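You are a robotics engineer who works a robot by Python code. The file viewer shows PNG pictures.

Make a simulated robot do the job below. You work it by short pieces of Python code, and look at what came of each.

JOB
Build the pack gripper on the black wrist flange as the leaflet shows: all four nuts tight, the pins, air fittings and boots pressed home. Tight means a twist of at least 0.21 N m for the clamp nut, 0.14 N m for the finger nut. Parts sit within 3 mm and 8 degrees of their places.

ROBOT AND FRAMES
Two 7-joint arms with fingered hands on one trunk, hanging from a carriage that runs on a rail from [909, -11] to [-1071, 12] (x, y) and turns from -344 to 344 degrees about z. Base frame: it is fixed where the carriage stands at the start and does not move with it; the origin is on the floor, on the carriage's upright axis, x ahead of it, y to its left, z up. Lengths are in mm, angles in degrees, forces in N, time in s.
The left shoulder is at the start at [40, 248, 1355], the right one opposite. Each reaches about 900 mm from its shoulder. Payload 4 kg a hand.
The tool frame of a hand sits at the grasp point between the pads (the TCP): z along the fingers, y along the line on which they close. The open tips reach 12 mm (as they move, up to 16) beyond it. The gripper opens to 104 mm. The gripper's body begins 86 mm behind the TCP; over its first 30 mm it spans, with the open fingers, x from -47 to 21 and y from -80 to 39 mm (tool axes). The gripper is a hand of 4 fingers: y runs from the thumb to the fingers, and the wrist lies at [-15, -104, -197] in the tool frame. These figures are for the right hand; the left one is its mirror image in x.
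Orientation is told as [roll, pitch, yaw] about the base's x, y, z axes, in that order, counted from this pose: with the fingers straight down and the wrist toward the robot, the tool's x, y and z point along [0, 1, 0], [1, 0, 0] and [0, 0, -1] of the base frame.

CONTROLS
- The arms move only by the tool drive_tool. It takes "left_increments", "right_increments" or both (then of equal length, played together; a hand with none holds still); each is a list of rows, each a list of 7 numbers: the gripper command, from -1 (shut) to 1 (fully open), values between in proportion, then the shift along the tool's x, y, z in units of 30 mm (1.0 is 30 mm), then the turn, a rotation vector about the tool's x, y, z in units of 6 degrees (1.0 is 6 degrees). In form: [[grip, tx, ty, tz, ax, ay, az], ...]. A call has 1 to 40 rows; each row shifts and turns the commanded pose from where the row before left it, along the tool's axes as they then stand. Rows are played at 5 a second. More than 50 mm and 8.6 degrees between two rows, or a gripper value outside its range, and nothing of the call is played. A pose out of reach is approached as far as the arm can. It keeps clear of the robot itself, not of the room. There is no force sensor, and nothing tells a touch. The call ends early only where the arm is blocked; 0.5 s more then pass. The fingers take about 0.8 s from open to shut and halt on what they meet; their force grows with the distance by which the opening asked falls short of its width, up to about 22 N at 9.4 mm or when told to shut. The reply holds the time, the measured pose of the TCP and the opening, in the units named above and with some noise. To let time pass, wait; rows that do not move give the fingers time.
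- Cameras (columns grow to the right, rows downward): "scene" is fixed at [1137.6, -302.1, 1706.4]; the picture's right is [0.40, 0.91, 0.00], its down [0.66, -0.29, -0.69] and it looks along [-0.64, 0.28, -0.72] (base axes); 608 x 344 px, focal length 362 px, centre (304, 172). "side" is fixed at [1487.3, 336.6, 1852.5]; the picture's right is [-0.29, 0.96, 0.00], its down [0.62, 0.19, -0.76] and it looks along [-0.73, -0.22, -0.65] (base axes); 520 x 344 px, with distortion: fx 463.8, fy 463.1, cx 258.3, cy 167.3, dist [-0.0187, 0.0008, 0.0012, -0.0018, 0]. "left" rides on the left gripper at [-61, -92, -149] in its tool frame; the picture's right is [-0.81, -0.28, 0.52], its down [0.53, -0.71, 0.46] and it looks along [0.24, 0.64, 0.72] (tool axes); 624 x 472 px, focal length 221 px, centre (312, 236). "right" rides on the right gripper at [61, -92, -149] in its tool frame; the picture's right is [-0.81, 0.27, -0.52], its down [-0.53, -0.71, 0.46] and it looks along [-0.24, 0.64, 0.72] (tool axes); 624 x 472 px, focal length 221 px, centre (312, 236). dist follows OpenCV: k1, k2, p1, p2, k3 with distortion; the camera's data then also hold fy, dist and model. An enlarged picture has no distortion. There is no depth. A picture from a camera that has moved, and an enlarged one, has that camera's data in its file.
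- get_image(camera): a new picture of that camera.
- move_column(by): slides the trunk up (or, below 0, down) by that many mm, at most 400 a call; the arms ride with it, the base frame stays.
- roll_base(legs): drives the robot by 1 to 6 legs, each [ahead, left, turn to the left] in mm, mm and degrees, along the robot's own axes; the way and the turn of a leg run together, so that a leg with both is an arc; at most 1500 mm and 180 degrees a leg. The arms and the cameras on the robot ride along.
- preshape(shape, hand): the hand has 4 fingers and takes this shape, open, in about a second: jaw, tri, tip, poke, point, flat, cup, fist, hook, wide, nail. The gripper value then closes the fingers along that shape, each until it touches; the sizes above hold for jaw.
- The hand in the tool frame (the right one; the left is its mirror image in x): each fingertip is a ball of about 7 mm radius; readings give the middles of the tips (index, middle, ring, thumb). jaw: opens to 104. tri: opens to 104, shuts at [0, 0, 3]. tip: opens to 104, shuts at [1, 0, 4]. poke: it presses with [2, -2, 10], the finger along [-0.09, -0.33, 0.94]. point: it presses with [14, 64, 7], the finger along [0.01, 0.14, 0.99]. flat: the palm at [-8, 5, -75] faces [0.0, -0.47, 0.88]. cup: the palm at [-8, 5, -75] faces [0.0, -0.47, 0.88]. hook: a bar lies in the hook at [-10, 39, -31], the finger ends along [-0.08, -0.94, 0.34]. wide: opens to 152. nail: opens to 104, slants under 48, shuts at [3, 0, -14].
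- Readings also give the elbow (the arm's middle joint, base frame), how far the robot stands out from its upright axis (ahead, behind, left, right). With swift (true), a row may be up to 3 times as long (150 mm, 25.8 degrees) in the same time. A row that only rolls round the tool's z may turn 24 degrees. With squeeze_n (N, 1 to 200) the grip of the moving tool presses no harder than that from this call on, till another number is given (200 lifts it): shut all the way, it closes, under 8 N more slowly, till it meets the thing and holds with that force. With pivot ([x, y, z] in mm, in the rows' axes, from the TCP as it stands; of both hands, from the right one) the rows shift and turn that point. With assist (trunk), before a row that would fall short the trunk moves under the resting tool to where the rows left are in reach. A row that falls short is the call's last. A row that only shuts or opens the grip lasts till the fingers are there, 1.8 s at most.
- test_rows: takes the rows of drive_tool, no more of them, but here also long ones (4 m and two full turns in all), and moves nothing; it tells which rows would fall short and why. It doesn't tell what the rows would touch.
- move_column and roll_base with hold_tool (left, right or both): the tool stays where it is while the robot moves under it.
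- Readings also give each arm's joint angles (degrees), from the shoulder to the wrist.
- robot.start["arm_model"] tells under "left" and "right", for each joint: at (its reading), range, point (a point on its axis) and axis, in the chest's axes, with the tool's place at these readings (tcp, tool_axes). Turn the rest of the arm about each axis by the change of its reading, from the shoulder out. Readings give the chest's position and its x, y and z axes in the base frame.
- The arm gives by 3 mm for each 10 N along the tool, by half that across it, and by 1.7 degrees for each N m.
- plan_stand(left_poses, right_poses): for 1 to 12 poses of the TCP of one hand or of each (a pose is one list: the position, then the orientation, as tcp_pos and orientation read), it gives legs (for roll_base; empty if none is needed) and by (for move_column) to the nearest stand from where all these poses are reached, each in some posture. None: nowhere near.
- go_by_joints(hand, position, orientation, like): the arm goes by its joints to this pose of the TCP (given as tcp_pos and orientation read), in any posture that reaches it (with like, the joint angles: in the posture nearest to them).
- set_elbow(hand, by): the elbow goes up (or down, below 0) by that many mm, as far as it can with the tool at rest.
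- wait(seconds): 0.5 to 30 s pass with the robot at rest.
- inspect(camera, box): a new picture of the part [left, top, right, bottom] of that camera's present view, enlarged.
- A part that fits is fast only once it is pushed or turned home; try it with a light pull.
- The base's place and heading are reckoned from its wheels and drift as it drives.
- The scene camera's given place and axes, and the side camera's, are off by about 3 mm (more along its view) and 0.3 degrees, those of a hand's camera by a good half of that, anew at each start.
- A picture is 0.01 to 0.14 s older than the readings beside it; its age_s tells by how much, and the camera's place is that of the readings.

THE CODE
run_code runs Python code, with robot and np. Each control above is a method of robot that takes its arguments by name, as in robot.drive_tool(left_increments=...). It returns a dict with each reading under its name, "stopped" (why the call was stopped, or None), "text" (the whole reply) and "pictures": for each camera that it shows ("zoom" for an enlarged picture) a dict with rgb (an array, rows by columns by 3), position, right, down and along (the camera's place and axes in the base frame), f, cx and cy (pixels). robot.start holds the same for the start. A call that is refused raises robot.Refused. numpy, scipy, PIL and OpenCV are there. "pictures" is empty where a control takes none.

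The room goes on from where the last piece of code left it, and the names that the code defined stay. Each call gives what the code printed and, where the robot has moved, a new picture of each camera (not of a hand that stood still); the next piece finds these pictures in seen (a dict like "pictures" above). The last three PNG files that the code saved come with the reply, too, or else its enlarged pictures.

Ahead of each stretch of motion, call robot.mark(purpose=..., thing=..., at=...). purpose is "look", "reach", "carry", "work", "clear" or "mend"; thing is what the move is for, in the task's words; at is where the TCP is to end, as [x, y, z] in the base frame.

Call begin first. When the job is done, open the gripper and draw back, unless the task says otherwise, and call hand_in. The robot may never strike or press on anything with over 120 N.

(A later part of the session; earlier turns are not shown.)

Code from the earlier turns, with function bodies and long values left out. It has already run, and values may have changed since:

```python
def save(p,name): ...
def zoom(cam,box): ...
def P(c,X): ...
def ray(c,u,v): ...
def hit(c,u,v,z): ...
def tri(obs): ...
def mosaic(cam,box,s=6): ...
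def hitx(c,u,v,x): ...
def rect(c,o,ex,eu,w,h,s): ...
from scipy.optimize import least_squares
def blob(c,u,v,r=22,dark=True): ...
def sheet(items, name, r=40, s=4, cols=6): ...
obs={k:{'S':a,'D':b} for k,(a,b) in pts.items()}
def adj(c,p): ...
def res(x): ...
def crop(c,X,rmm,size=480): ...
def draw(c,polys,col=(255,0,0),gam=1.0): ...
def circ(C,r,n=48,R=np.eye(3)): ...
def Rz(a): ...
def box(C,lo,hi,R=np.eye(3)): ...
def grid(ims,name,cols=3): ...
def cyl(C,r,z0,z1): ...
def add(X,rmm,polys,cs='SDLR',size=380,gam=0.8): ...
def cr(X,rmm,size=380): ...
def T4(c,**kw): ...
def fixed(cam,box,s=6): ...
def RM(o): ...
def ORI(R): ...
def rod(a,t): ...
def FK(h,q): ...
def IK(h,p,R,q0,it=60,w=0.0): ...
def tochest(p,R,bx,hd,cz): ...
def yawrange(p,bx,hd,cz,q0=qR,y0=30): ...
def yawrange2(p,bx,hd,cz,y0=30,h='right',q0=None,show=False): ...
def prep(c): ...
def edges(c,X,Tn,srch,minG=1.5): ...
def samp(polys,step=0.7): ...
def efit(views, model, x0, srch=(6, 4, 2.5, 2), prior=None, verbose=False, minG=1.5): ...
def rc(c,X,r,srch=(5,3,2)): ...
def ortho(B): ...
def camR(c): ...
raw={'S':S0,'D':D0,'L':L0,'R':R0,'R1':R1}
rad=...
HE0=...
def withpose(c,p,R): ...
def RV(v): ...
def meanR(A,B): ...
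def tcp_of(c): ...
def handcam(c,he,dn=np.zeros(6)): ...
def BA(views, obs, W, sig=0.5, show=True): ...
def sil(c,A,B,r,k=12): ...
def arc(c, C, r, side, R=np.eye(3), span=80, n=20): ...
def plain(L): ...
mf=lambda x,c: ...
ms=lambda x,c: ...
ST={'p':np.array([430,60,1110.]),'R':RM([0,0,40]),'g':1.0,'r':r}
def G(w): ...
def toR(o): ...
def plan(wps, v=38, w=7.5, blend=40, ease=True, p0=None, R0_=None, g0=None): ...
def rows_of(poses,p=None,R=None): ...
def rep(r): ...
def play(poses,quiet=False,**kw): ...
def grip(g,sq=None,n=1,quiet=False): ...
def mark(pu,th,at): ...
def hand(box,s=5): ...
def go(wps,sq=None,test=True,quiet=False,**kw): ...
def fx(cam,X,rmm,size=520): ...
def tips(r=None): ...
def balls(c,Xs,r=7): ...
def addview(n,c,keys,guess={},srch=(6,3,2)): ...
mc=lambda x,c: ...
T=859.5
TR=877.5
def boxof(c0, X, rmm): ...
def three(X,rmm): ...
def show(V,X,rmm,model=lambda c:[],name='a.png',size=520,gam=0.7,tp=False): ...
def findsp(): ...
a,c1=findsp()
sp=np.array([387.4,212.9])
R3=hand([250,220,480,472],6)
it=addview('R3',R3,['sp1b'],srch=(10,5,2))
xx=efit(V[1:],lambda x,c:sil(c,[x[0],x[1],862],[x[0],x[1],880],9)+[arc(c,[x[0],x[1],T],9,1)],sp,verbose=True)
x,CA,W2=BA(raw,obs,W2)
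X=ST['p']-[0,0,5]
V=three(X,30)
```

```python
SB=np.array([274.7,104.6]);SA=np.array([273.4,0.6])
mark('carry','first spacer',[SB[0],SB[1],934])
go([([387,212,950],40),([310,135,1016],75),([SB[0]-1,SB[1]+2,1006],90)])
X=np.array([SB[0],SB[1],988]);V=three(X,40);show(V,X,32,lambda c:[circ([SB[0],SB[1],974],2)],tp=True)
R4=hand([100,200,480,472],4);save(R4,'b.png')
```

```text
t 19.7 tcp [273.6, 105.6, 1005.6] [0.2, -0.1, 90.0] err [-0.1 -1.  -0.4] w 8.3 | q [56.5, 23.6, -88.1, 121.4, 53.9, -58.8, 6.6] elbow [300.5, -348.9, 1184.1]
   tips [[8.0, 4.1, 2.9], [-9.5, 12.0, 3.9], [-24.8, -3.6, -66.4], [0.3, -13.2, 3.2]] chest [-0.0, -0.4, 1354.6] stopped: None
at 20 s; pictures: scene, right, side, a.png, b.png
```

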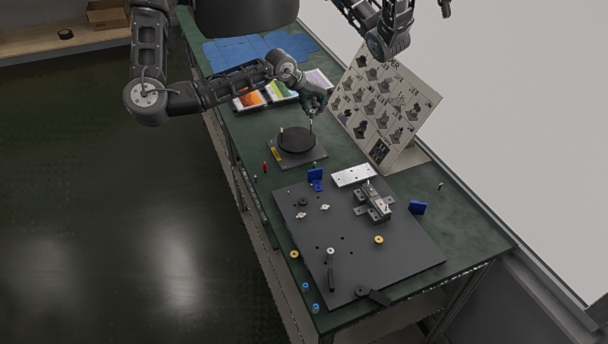

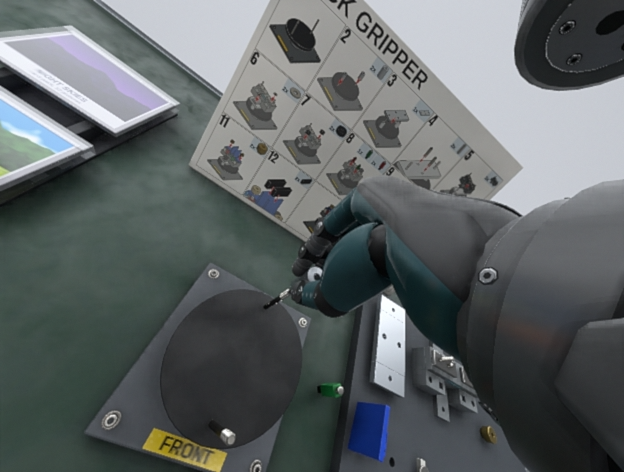

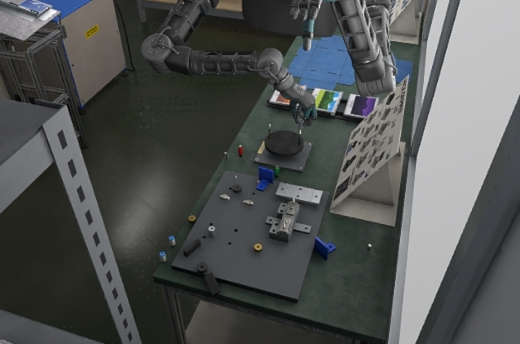

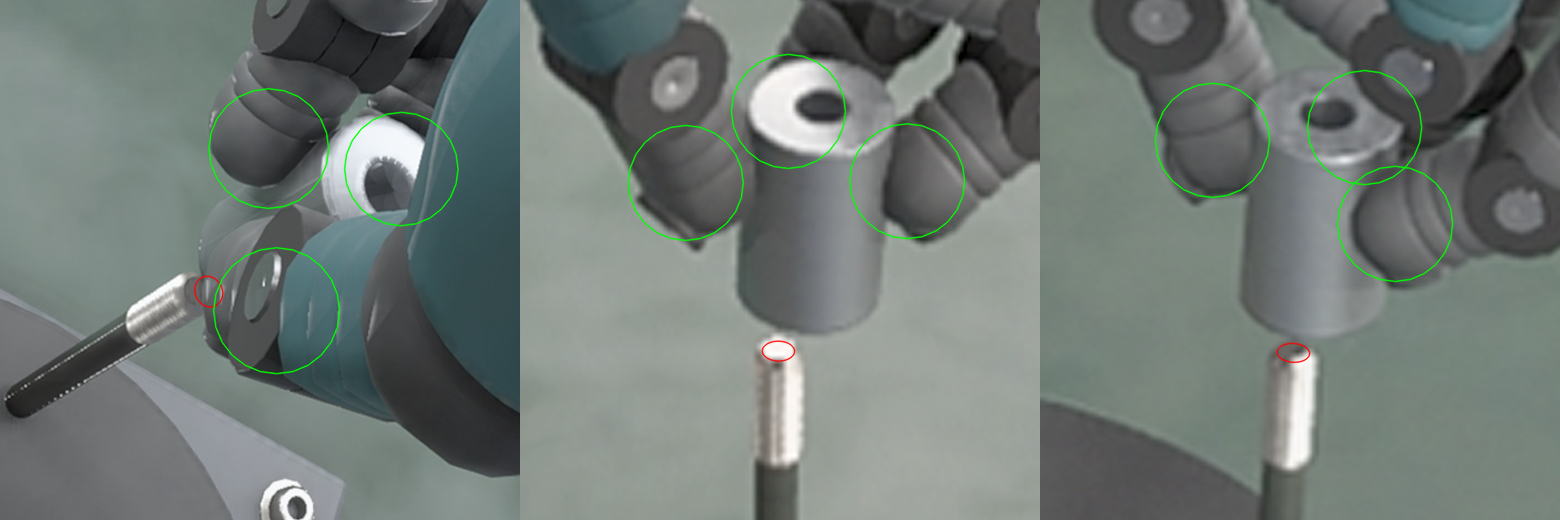

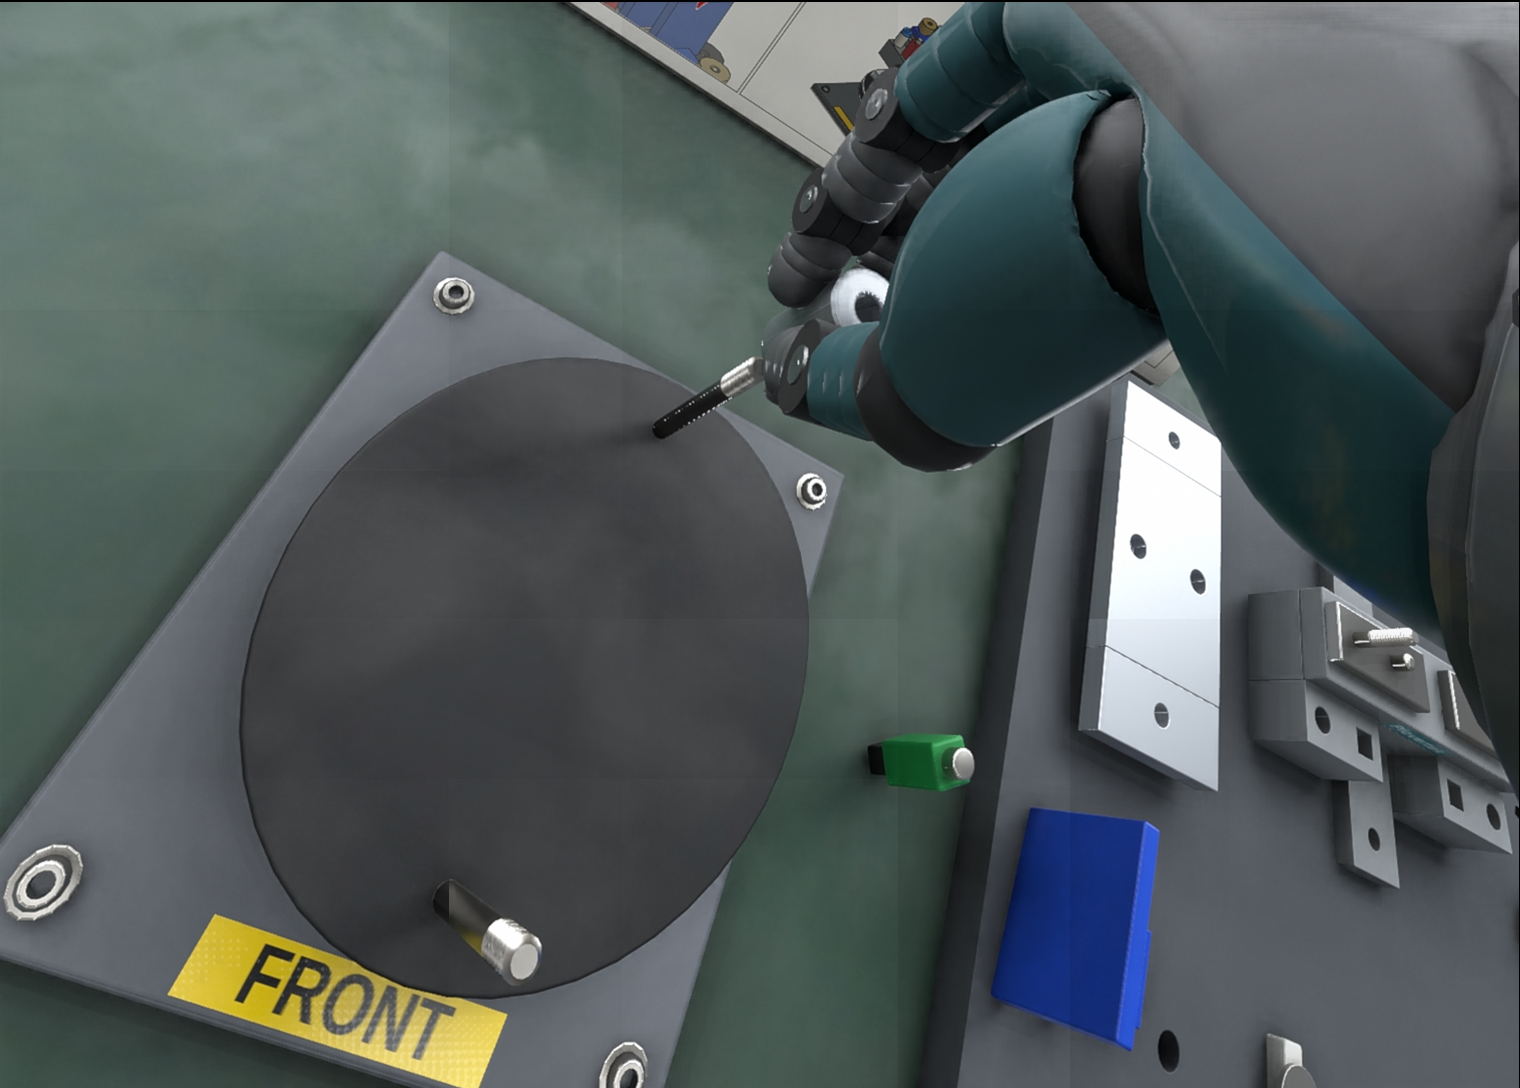

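```python
it=addview('R4',R4,['pl_h1','pl_h2','pl_p1','pl_p2','b_h1','b_f1','hole2'])
def pick(n,k,uv): obs.setdefault(k,{})[n]=uv
pick('R4','bolt2',(817,489)); pick('R4','green_top',(963.5,764.5))
W2['bolt3']=np.array([199,-20,873.]);W2['bolt4']=np.array([200,126,873.]);W2['studA']=np.array([273.4,0.6,974])
pick('R4','bolt3',(41,884));pick('R4','bolt4',(456,291));pick('R4','studA',(524,962))
pick('S','bolt3',(180.5,185));pick('D','bolt4',(955.5,139.5));pick('S','studA',(248.3,108.3));pick('D','studA',(716.8,21.3))
for k,rr in (('studA',1.95),('bolt3',2.3),('bolt4',2.3),('bolt2',2.3),('green_top',3.3)):
    uv,r2=rc(R4,hit(R4,*obs[k]['R4'],W2[k][2]),rr,(3,2));print(k,np.array(uv)-obs[k]['R4'],r2); obs[k]['R4']=uv
it+=[(R4,*obs[k]['R4'],k) for k in('bolt2','green_top','bolt3','bolt4','studA')]+[(CA[n],*obs[k][n],k+n) for n,k in(('S','bolt3'),('D','bolt4'),('S','studA'),('D','studA'))]
sheet(it,'s1.png',r=30,s=4)
x,CA,W2=BA(raw,obs,W2)
CORR={'scene':x[0:6].copy(),'side':x[6:12].copy()};HE=x[18:24].copy()
for k in ['studA','studB','bolt1','bolt2','bolt3','bolt4','hole1','hole4','green_top']: print(k,W2[k])
def tilt(a,b): return RV([a,b,0])
def cylm(x,c,r,h,top=True,rin=None,s0=0.05,s1=0.95,bot=True):
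    # x: bottom centre (3), tilt about x,y
    R=tilt(x[3],x[4]);B=np.array(x[:3]);ax=R[:,2]
    L=sil(c,B+ax*h*s0,B+ax*h*s1,r,14)
    if bot: L.append(arc(c,B,r,1,R))
    if top: L.append(circ(B+ax*h,r,40,R))
    if rin: L.append(circ(B+ax*h,rin,20,R))
    return L
def snap(X,rmm,n=None):
    V=three(X,rmm)
    if n: 
        c=CA[n]; V[0]=withpose(V[0],c['position'],camR(c))
    return V
V=snap(X,40,'R4')
m=lambda x,c:cylm(x,c,9,28,rin=3.3)
xs=efit(V,m,[278,106,983,0,0],(9,6,3,2),verbose=True);print(xs)
ms2=lambda x,c:sil(c,[x[0],x[1],915],[x[0],x[1],955],2.65,30)
xb=efit(V,ms2,SB,(4,2));print(xb)
show(V,X,28,lambda c:m(xs,c)+ms2(xb,c),name='s2.png')
```

```text
pl_h1 [-5.2  0.5] 3.5 | pl_h2 [-3.9  0.8] 3.37 | pl_p1 [-4.7  0.6] 4.23 | pl_p2 [-4.6  0.6] 4.23 | b_h1 [-4.9  1.1] 3.4 | b_f1 [-4.7  0.9] 4.19 | hole2 [-5.8  1.3] 4.56 | studA [ 0.34 -0.37] 1.9958335709396962
bolt3 [0.1  0.83] 2.2337830101635077
bolt4 [0.28 1.21] 2.1672940824869524
bolt2 [0.12 0.64] 2.031557009876179
green_top [ 0.26 -0.79] 3.8488495989312845
[[-1.85 -1.69  0.94  0.08  0.24 -0.09]
 [ 1.42  0.79  0.56 -0.05 -0.02  0.07]
 [-0.63 -0.3  -0.27 -0.02 -0.27 -0.09]
 [-1.32 -0.63  0.24 -0.22  0.02  0.02]
 [ 0.21 -0.11 -0.12 -0.04 -0.03 -0.  ]
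 [-0.74  0.27 -0.18  0.16  0.08 -0.01]
 [ 0.15  0.15  0.56 -0.07 -0.03  0.02]
 [-0.04 -0.89 -0.22 -0.   -0.    0.  ]
 [-0.1   0.06 -0.23  0.05  0.   -0.05]
 [ 0.24  0.08  0.46 -0.01 -0.04  0.03]]
{'S': 0.3, 'D': 0.39, 'L': 0.23, 'R': 0.23, 'R1': 0.28, 'R2': 0.24, 'c1': 0.13, 'R3': 0.21, 'R4': 0.16}
sd he [0.45 0.54 1.11 0.07 0.05 0.07]
studA [273.49  -0.79 974.29]
studB [274.56 103.44 973.71]
bolt1 [341.24 -22.45 873.82]
bolt2 [342.93 123.75 874.05]
bolt3 [205.25 -21.07 873.15]
bolt4 [206.9  125.55 873.08]
hole1 [511.11 -56.27 877.71]
hole4 [719.12  16.58 877.96]
green_top [398.26  61.11 905.81]
n 249 med 0.35
[277.6  105.78 984.71  -1.46   2.35]
[274.55 103.26]
at 20 s; pictures: s1.png, s2.png
```

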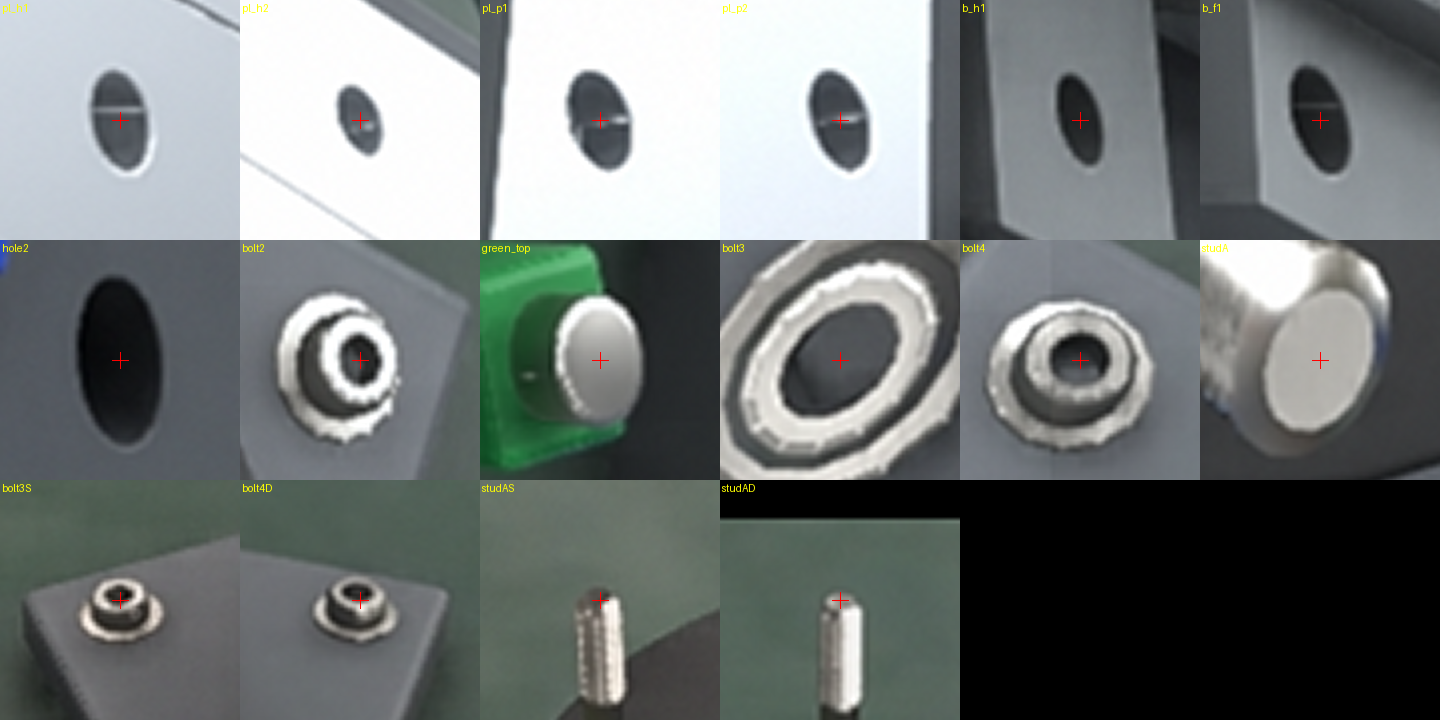

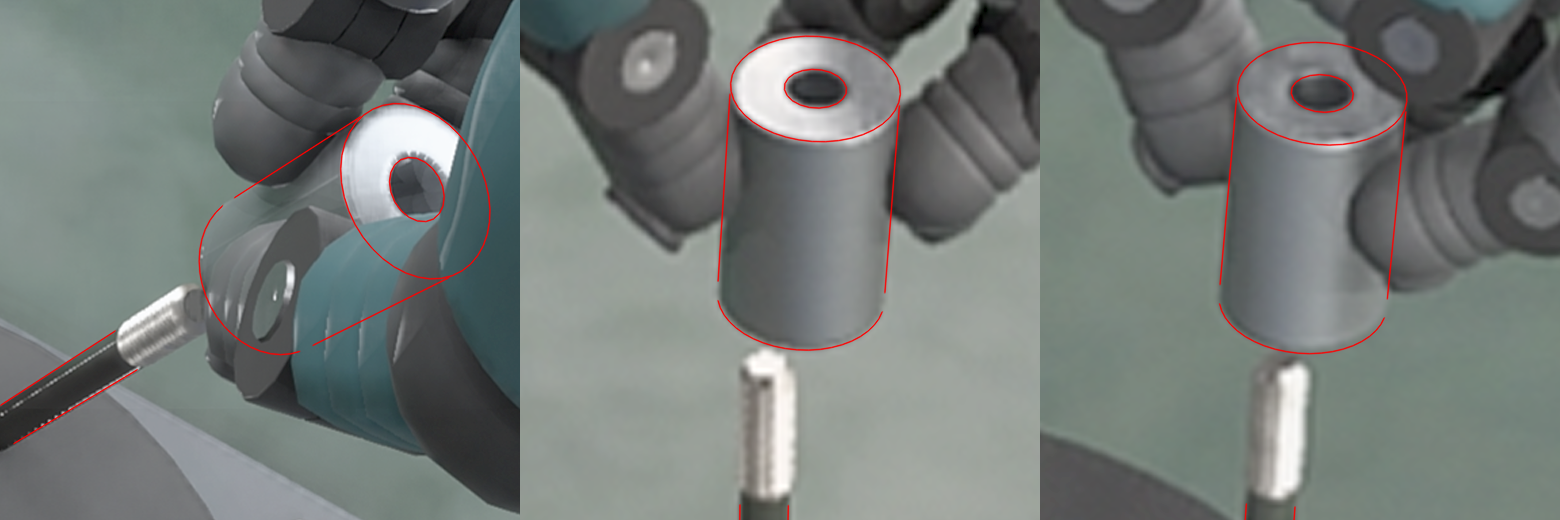

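```python
SB=np.array([274.55,103.35]);SA=np.array([273.5,-0.7])
def delta(Xp,Rp,Xt,Rt=np.eye(3),p=None,R=None):
    dR=Rt@Rp.T; p=ST['p'] if p is None else p;R=ST['R'] if R is None else R
    return np.asarray(Xt,float)+dR@(p-np.asarray(Xp,float)),dR@R
p,R=delta(xs[:3],tilt(*xs[3:5]),[SB[0],SB[1],977.5])
go([(p,R)],v=6,w=2)
def pnp(c,keys,srch=(6,3,2),extra=None,show=False):
    # refine a hand view against known landmarks
    LMK=[(W2[k],rad[k]) for k in keys]
    def cam(x): return handcam(c,HE,x)
    x=np.zeros(6)
    for s in srch:
        cc=cam(x); cc['rgb']=c['rgb']; X,Tn=samp([circ(a,b,30) for a,b in LMK]+(extra(cc) if extra else [])); e,n,ok,b=edges(cc,X,Tn,s)
        so=least_squares(lambda y:np.r_[np.sum((P(cam(y),X)-e)*n,1)[ok]/1.0,y/np.array([.4,.4,.4,.08,.08,.08])],x,loss='cauchy',f_scale=1.0);x=so.x
    print('pnp',x,'n',ok.sum(),'med',np.median(np.abs(so.fun)).round(2)); return cam(x)
X=np.array([SB[0],SB[1],985]);V=three(X,40)
xs2=efit(V,m,[SB[0],SB[1],977.5,0,0],(9,6,3,2),verbose=True);print(xs2)
xb=efit(V,ms2,SB,(4,2));print(xb)
show(V,X,28,lambda c:m(xs2,c)+ms2(xb,c),name='s2.png')
```

```text
t 20.8 tcp [269.9, 105.1, 999.4] [-2.2, -1.2, 90.1] err [0.1 1.5 0.8] w 8.3 | q [55.0, 24.9, -89.3, 123.2, 48.7, -57.5, 7.6] elbow [291.6, -359.7, 1178.9]
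   tips [[8.0, 5.2, 3.8], [-9.5, 12.0, 3.9], [-24.8, -3.6, -66.4], [0.4, -12.8, 3.0]] chest [-0.0, -0.4, 1354.6] stopped: None
n 240 med 0.32
[274.58 103.1  977.27  -0.71   0.95]
[274.46 103.34]
at 21 s; pictures: scene, right, side, s2.png
```

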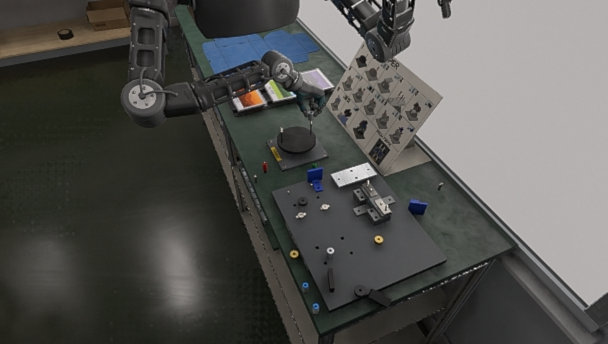

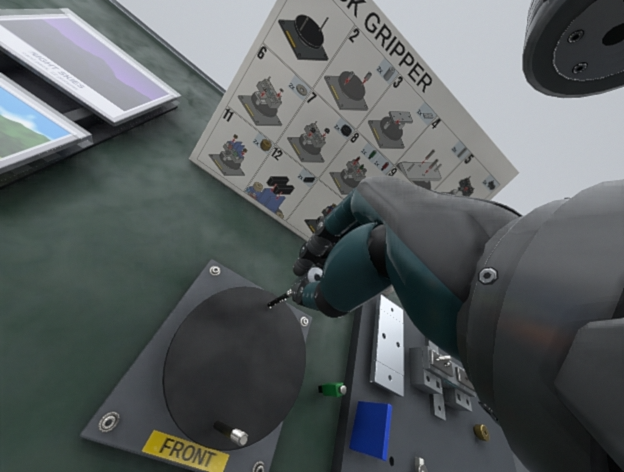

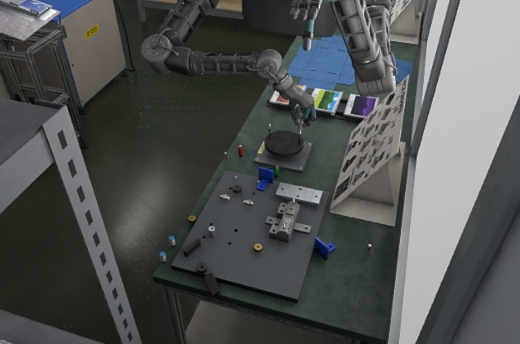

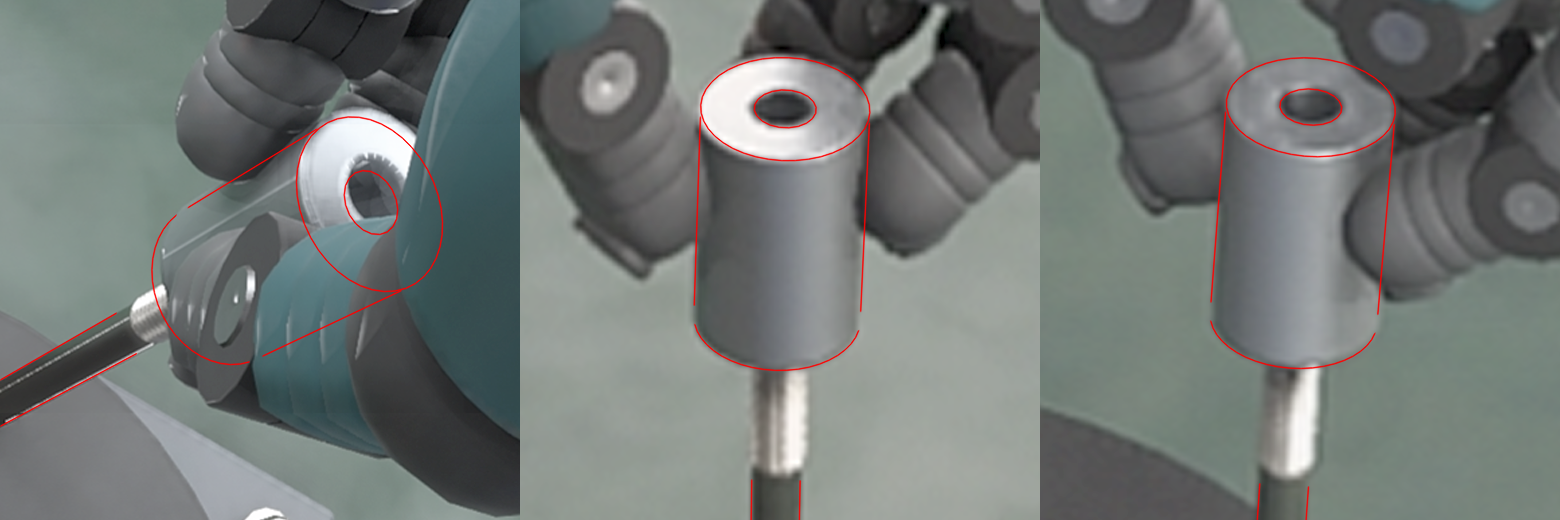

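```python
xf=efit([CA['R4'],CA['R1'],CA['R2'],CA['S'],CA['D']],mf,[274,51.3,911.5,65.6],(10,6,3,2),verbose=True);print('flange',xf)
p,R=delta(xs2[:3],tilt(*xs2[3:5]),[SB[0],SB[1],977.3])
go([(p-[0,0,2],R),(p-[0,0,20],R)],v=6,w=2)
X=np.array([SB[0],SB[1],970]);V=three(X,40)
xs3=efit(V[1:],m,[SB[0],SB[1],957.5,0,0],(6,3,2),verbose=True);print(xs3)
show(V,X,28,lambda c:m(xs3,c)+ms2(xb,c),name='s2.png')
```

```text
n 476 med 0.3
flange [274.02  51.36 911.39  65.92]
t 22.2 tcp [270.3, 102.8, 978.9] [-3.3, -2.2, 90.0] err [ 0.9 -0.8  0.3] w 10.2 | q [52.9, 25.6, -90.8, 122.1, 45.4, -54.7, 6.7] elbow [285.9, -361.0, 1168.0]
   tips [[8.6, 6.4, 2.4], [-9.5, 12.0, 3.9], [-24.8, -3.6, -66.4], [-0.4, -14.4, 2.8]] chest [-0.0, -0.4, 1354.6] stopped: None
n 204 med 0.31
[274.91 103.07 958.26  -0.18  -0.12]
at 22 s; pictures: scene, right, side, s2.png
```

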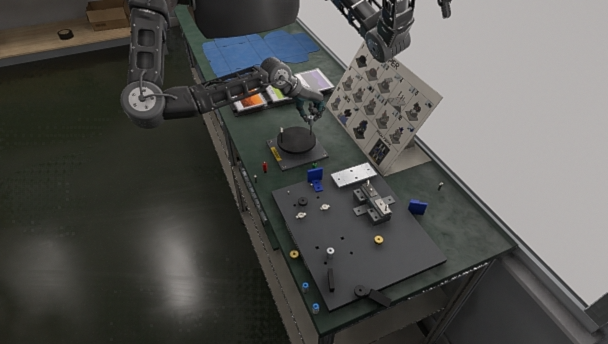

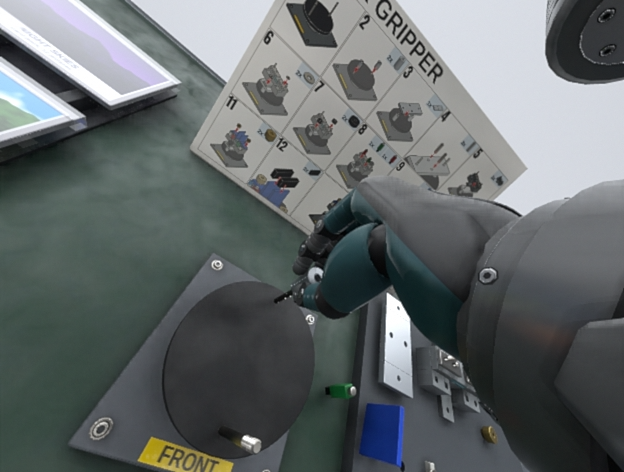

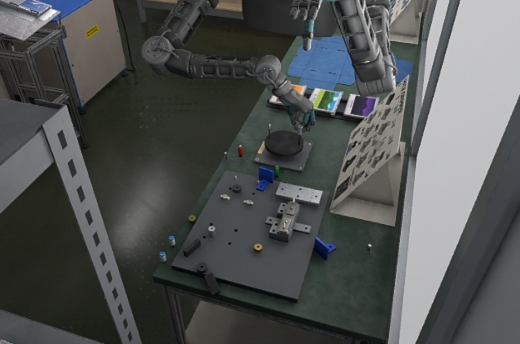

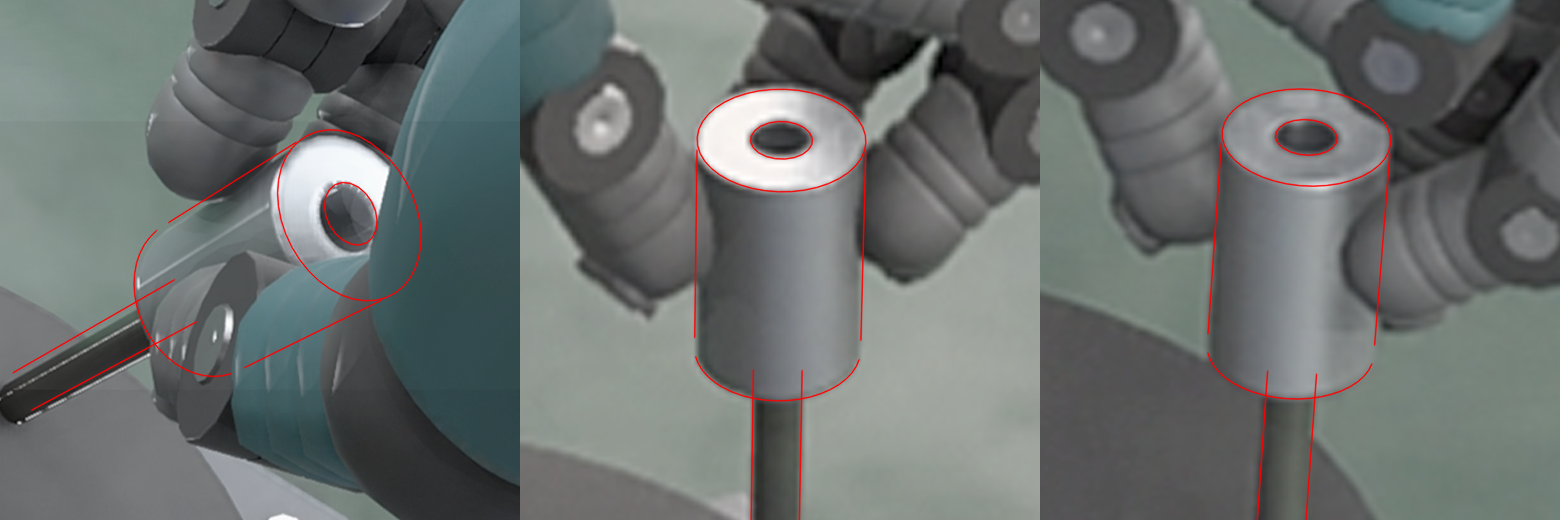

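```python
FZ=911.4
go([(ST['p']-[0,0,46.2],)],v=14,quiet=True)
mark('clear','first spacer',ST['p']+[0,0,70])
grip(G(34),quiet=True)
sp=W2['sp2'][:2].copy();print(sp)
mark('reach','second spacer',[sp[0],sp[1],901])
p0=ST['p'].copy()
go([(p0+[0,0,30],),(p0+[3,0,85],85,G(36)),([560,10,1010],40),([sp[0],sp[1],975],20),([sp[0],sp[1],930],20)],blend=30)
X=np.array([sp[0],sp[1],900]);V=three(X,40);show(V,X,40,lambda c:cyl(sp,9,TR,905.8),tp=True,name='s2.png')
A=fx('scene',[274,51,930],80);B=fx('side',[274,51,930],80);show([A,B],[274,51,930],75,lambda c:cyl(SB,9,FZ,FZ+28),name='s1.png')
```

```text
[705.4  -39.23]
t 28.7 tcp [706.1, -39.8, 930.1] [0.1, 0.4, 20.2] err [ 0.7 -0.6  0.1] w 36.7 | q [60.2, 10.4, -71.7, 50.2, 45.5, -45.7, 24.3] elbow [329.9, -277.5, 1200.8]
   tips [[8.5, 24.7, 4.1], [-8.9, 25.3, 4.5], [-24.7, -7.4, -55.1], [-1.2, -26.1, 1.7]] chest [-0.0, -0.3, 1354.2] stopped: None
at 29 s; pictures: scene, right, side, s2.png, s1.png
```

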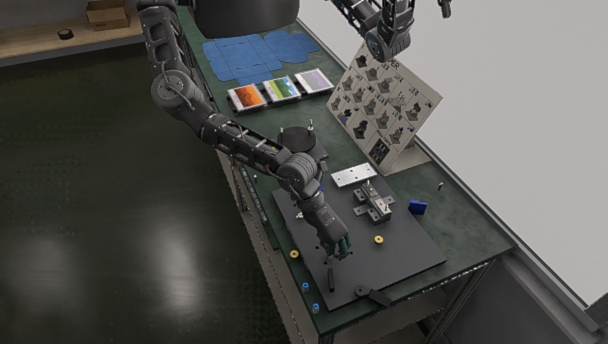

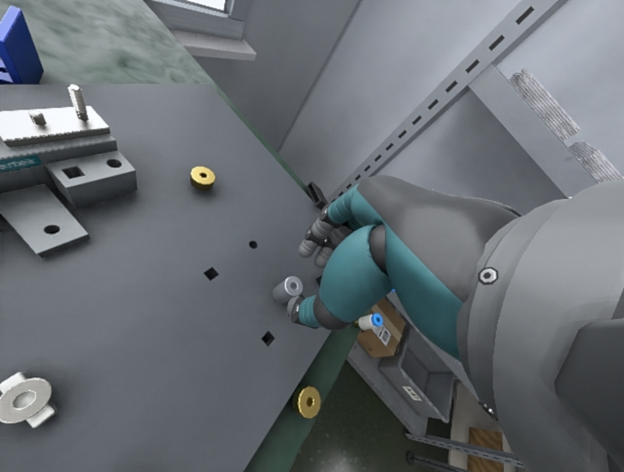

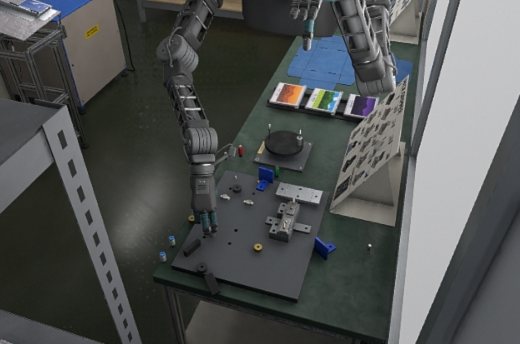

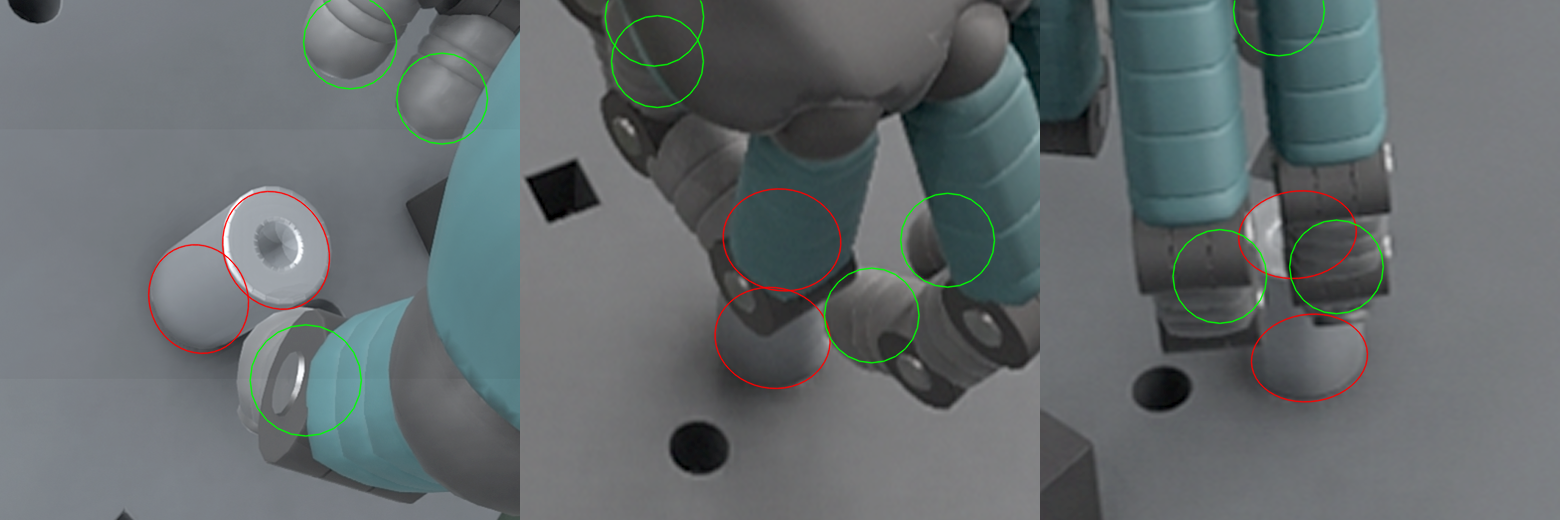

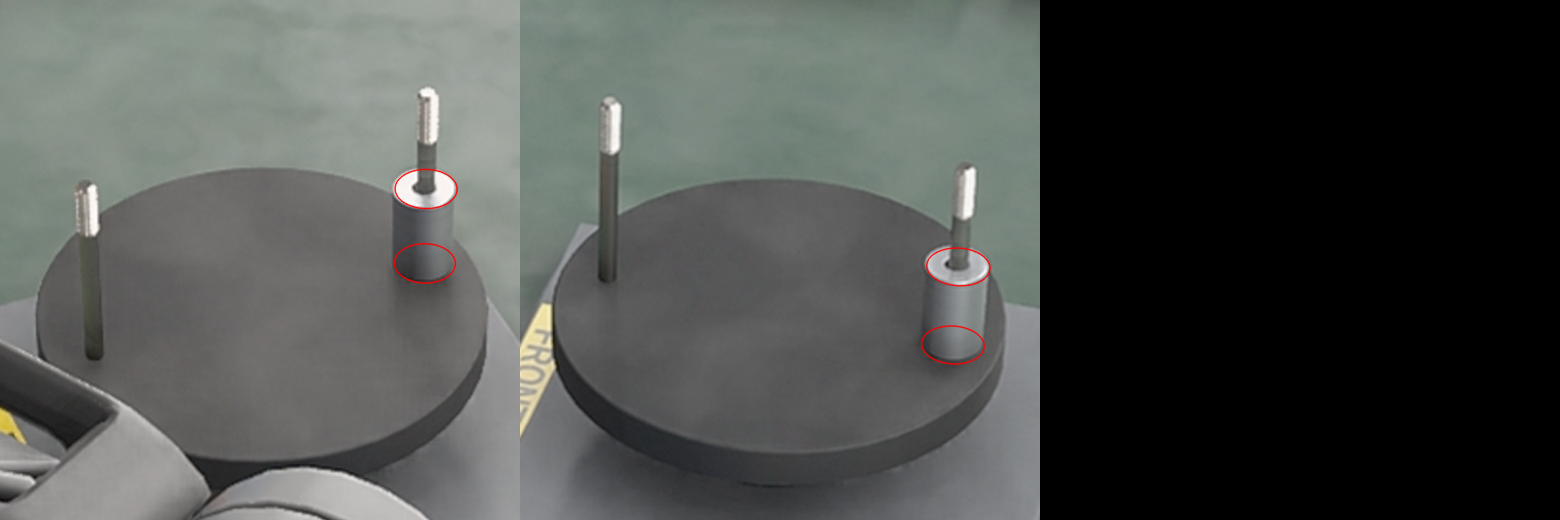

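```python
import inspect as _i
LOG={}
R5=hand([0,150,420,450],4); LOG['R5']=(ST['p'].copy(),ST['R'].copy())
it=addview('R5',R5,['hole4','sp2','br1','br2','b_h1','b_f2','w2','fit1'][:-1])
for k in('sq1','sq2'): pick('R5',k,blob(R5,*P(R5,W2[k]),r=40))
SIGP=[.6,.6,.6,.08,.08,.08]
def BA(views,obs,W,sig=0.5,show=True):
    hv=[n for n in views if n not in('S','D','L')]; names=[k for k in obs if len(obs[k])>1]
    n0=24+6*len(hv)
    def cams_(x):
        cs={n:adj(views[n],x[6*i:6*i+6]) for i,n in enumerate('SDL')}
        for i,n in enumerate(hv): cs[n]=handcam(views[n],x[18:24],x[24+6*i:30+6*i])
        return cs
    idx={n:[j for j,k in enumerate(names) if n in obs[k]] for n in views}
    uvs={n:np.array([obs[names[j]][n] for j in idx[n]]) for n in views}
    pri=np.r_[[3,3,3,.3,.3,.3]*2,[1.7,1.7,1.7,.18,.18,.18]*2,SIGP*len(hv)]
    def f(x):
        cs=cams_(x);X=x[n0:].reshape(-1,3)
        o=[(P(cs[n],X[idx[n]])-uvs[n]).ravel()/sig for n in views if idx[n]]
        return np.concatenate(o+[x[:n0]/pri])
    so=least_squares(f,np.r_[np.zeros(n0),np.array([W[k] for k in names]).ravel()],loss='soft_l1',f_scale=1.5)
    x=so.x;cs=cams_(x);Wn=dict(W);Wn.update({k:x[n0:].reshape(-1,3)[j] for j,k in enumerate(names)})
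    if show:
        for n,v in zip(['S','D','L','HE']+hv,x[:n0].reshape(-1,6)): print(n,v)
        print({n:round(float(np.sqrt(np.mean((P(cs[n],x[n0:].reshape(-1,3)[idx[n]])-uvs[n])**2))),2) for n in views if idx[n]})
        print('sd he',np.sqrt(np.diag(np.linalg.inv(so.jac.T@so.jac)))[18:24])
    return x,cs,Wn
def reBA():
    global CA,W2,CORR,HE
    x,CA,W2=BA(raw,obs,W2); CORR={'scene':x[0:6].copy(),'side':x[6:12].copy()};HE=x[18:24].copy()
    for k in ['studA','studB','hole1','hole4']: print(k,W2[k])
def truetcp(c):
    R=camR(c)@(RV(HE[3:])@HE0[1]).T; return c['position']-R@(HE0[0]+HE[:3]),R
print();reBA()
p,R=truetcp(CA['R5']);print('true',p,ORI(R),'cmd',ST['p'],'sp2',W2['sp2'])
```

```text
hole4 [-1.2 -3.7] 4.63 | sp2 [-0.1 -3.1] 9.06 | br1 [ 1.1 -0. ] 10.93 | br2 [-2.7 -5.4] 10.64 | b_h1 [-8.9 -6.2] 3.63 | b_f2 [-5.8 -7. ] 4.4 | w2 [ 0.3 -1.1] 9.37 | 
S [-2.61 -0.82  1.21  0.06  0.21 -0.08]
D [ 0.29  1.79  0.46 -0.07 -0.04  0.09]
L [-0.3   0.24 -0.25 -0.07 -0.21 -0.08]
HE [-1.3  -0.26  0.3  -0.16  0.01  0.01]
R [ 0.48  0.03 -0.17  0.02 -0.04  0.03]
R1 [-0.84  0.48 -0.02  0.19  0.04 -0.01]
R2 [ 0.09  0.24  0.88 -0.07 -0.05  0.04]
c1 [ 0.03 -0.89 -0.25 -0.   -0.    0.  ]
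R3 [-0.11 -0.01 -0.19  0.04 -0.   -0.05]
R4 [ 0.37  0.17  0.71 -0.01 -0.03  0.05]
R5 [-0.04 -0.28 -0.84 -0.05  0.03 -0.06]
{'S': 0.35, 'D': 0.41, 'L': 0.31, 'R': 0.49, 'R1': 0.27, 'R2': 0.23, 'c1': 0.05, 'R3': 0.15, 'R4': 0.16, 'R5': 0.46}
sd he [0.64 0.65 1.14 0.08 0.06 0.08]
studA [273.69  -0.52 974.46]
studB [274.66 103.69 973.83]
hole1 [511.15 -55.96 878.08]
hole4 [718.93  16.98 878.24]
true [706.41 -39.24 929.21] [ 0.07  0.43 20.19] cmd [705.4  -39.23 930.  ] sp2 [705.27 -38.81 906.19]
at 29 s; pictures: 335_zoom.png, 336_zoom.png, 337_zoom.png
```

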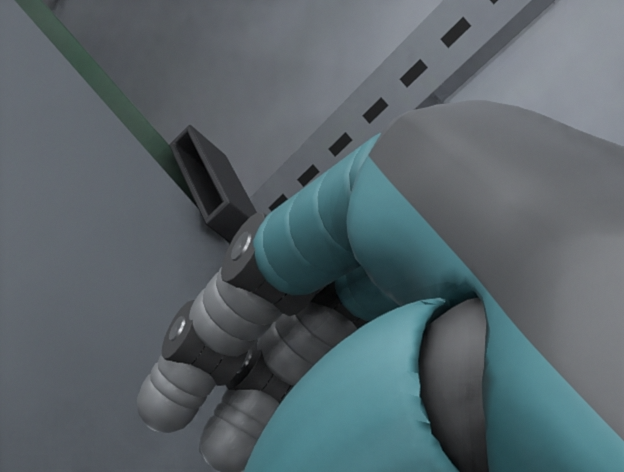

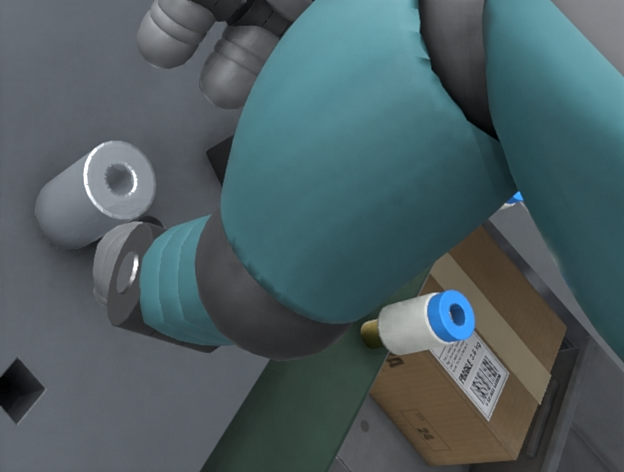

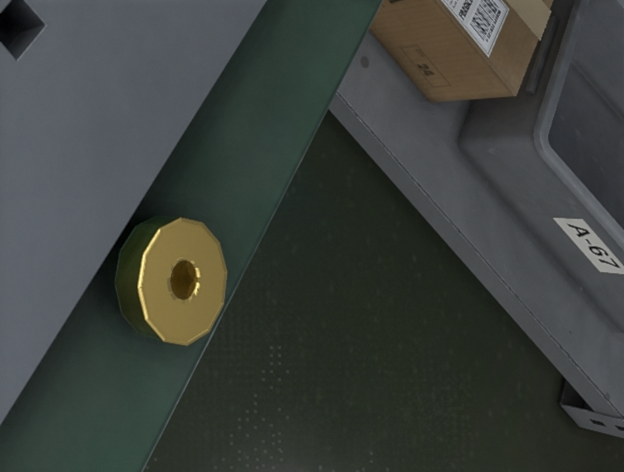

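```python
SA=np.array([273.7,-0.5]);SB=np.array([274.66,103.6]);TR=878.1;T=860.1;FZ=911.6
sp=W2['sp2'].copy(); Rg=RM([0,0,20])
pg=np.array([sp[0]-1,sp[1],901.5])-Rg[:,1]*1.0
go([(pg,20)],v=20,quiet=True)
grip(-1,sq=8)
mark('carry','second spacer',[SA[0],SA[1],934])
go([(pg+[0,0,70],20),([340,-5,1020],80),([SA[0]-2,SA[1],1004],90)])
X=np.array([SA[0],SA[1],992]);V=three(X,40)
xs=efit(V[1:],m,[SA[0],SA[1],981,0,0],(12,9,6,3,2),verbose=True);print(xs)
show(V,X,30,lambda c:m(xs,c)+ms2(SA,c),name='s2.png',tp=True)
```

```text
t 31.7 tcp [704.1, -40.5, 901.2] [0.0, 0.4, 20.2] err [ 0.8 -1.3 -0.3] w 9.6 | q [58.5, 8.6, -71.8, 46.0, 44.9, -42.4, 23.2] elbow [323.9, -267.7, 1191.5]
   tips [[9.5, 9.4, 3.8], [-9.9, 8.9, 3.9], [-24.8, -6.7, -59.5], [0.3, -15.3, 2.8]] chest [-0.0, -0.4, 1354.2] stopped: None
t 35.3 tcp [271.4, -0.5, 1003.0] [0.2, -0.2, 90.0] err [-0.3  0.  -1. ] w 9.5 | q [51.6, 44.9, -84.2, 133.4, 58.5, -55.4, -4.5] elbow [237.2, -453.8, 1202.0]
   tips [[9.8, 7.7, 4.6], [-9.9, 8.9, 3.9], [-24.9, -4.1, -65.2], [0.6, -15.5, 1.7]] chest [-0.7, -1.3, 1355.5] stopped: None
n 191 med 0.36
[272.01  -2.89 979.52  -1.73  -0.06]
at 35 s; pictures: scene, right, side, s2.png
```

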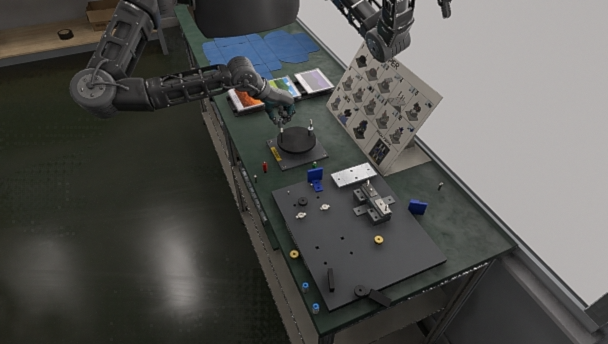

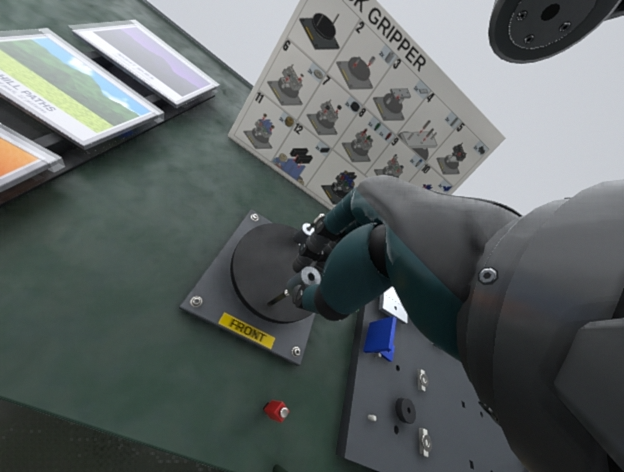

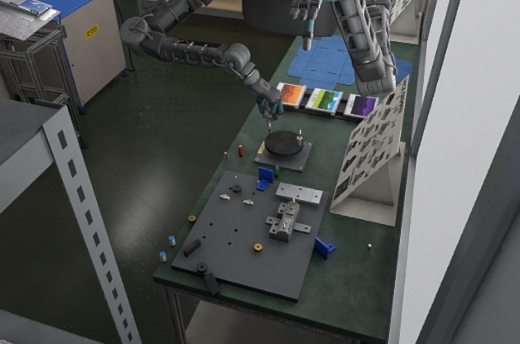

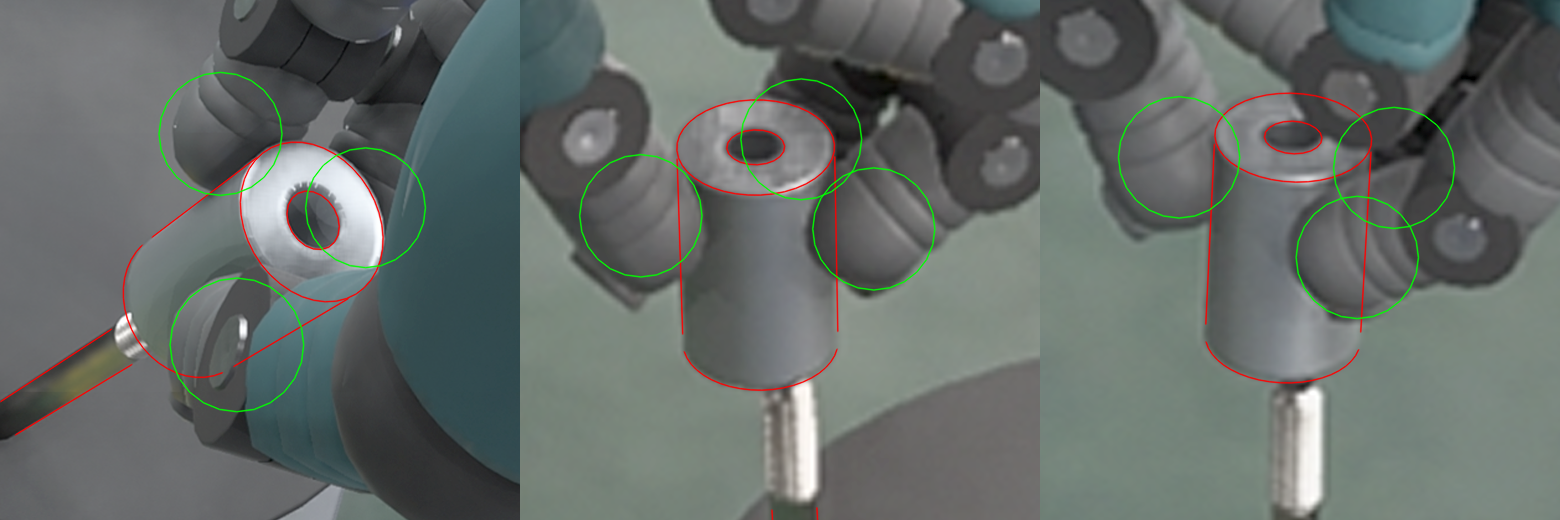

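```python
for k in('bolt1','bolt2','bolt3','bolt4'): rad[k]=2.2
FC=np.array([(SA[0]+SB[0])/2,(SA[1]+SB[1])/2,FZ])
def pnp(c,keys,srch=(8,5,3,2),extra=None,q=False):
    LMK=[(W2[k],rad[k]) for k in keys]
    g=prep(c)
    def cam(x): return handcam(c,HE,x)
    x=np.zeros(6)
    for s in srch:
        cc=cam(x); X,Tn=samp([circ(a,b,30) for a,b in LMK]+(extra(cc) if extra else [])); e,n,ok,b=edges(cc,X,Tn,s)
        so=least_squares(lambda y:np.r_[np.sum((P(cam(y),X)-e)*n,1)[ok]/1.5,y/np.array(SIGP)],x,loss='cauchy',f_scale=0.7);x=so.x
    if not q: print('pnp',x,'n',ok.sum(),'med',(1.5*np.median(np.abs(so.fun))).round(2))
    return cam(x)
xf=efit([CA['R4'],CA['R1'],CA['R2'],CA['S'],CA['D']],mf,[274,51.3,911.5,65.6],(10,6,3,2),verbose=True);print('flange',xf)
rim=lambda c:[circ(xf[:3],xf[3],120)]
H=pnp(hand([170,200,350,375],6),['bolt1','bolt3','bolt4'],extra=lambda c:rim(c)+ms2(SA,c))
V[0]=H
xs=efit(V,m,xs,(5,3,2),verbose=True);print(xs)
p,R=delta(xs[:3],tilt(*xs[3:5]),[SA[0],SA[1],977.0])
go([(p,R)],v=6,w=2)
X=np.array([SA[0],SA[1],988]);V=three(X,40)
V[0]=pnp(hand([170,200,350,375],6),['bolt1','bolt3','bolt4'],extra=lambda c:rim(c)+ms2(SA,c))
xs2=efit(V,m,[SA[0],SA[1],977,0,0],(9,6,3,2),verbose=True);print(xs2)
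show(V,X,30,lambda c:m(xs2,c)+ms2(SA,c),name='s2.png')
```

```text
n 476 med 0.32
flange [274.17  51.57 911.6   65.9 ]
pnp [-0.35 -0.86 -0.45  0.15 -0.04  0.11] n 219 med 0.37
n 245 med 0.48
[271.91  -3.19 979.36  -2.11  -0.08]
t 36.0 tcp [274.1, 0.7, 999.9] [0.3, -1.9, 90.0] err [ 0.6 -0.6 -1.8] w 9.5 | q [50.9, 45.7, -84.0, 132.8, 59.1, -52.9, -6.2] elbow [239.9, -460.2, 1201.7]
   tips [[9.8, 7.7, 4.6], [-9.9, 8.9, 3.9], [-24.9, -4.1, -65.2], [0.6, -15.5, 1.7]] chest [-0.8, -1.3, 1355.5] stopped: None
pnp [-0.82 -0.92 -0.26  0.22 -0.12  0.11] n 221 med 0.39
n 246 med 0.59
[274.8   -0.52 977.1    0.22  -1.42]
at 36 s; pictures: scene, side, s2.png
```

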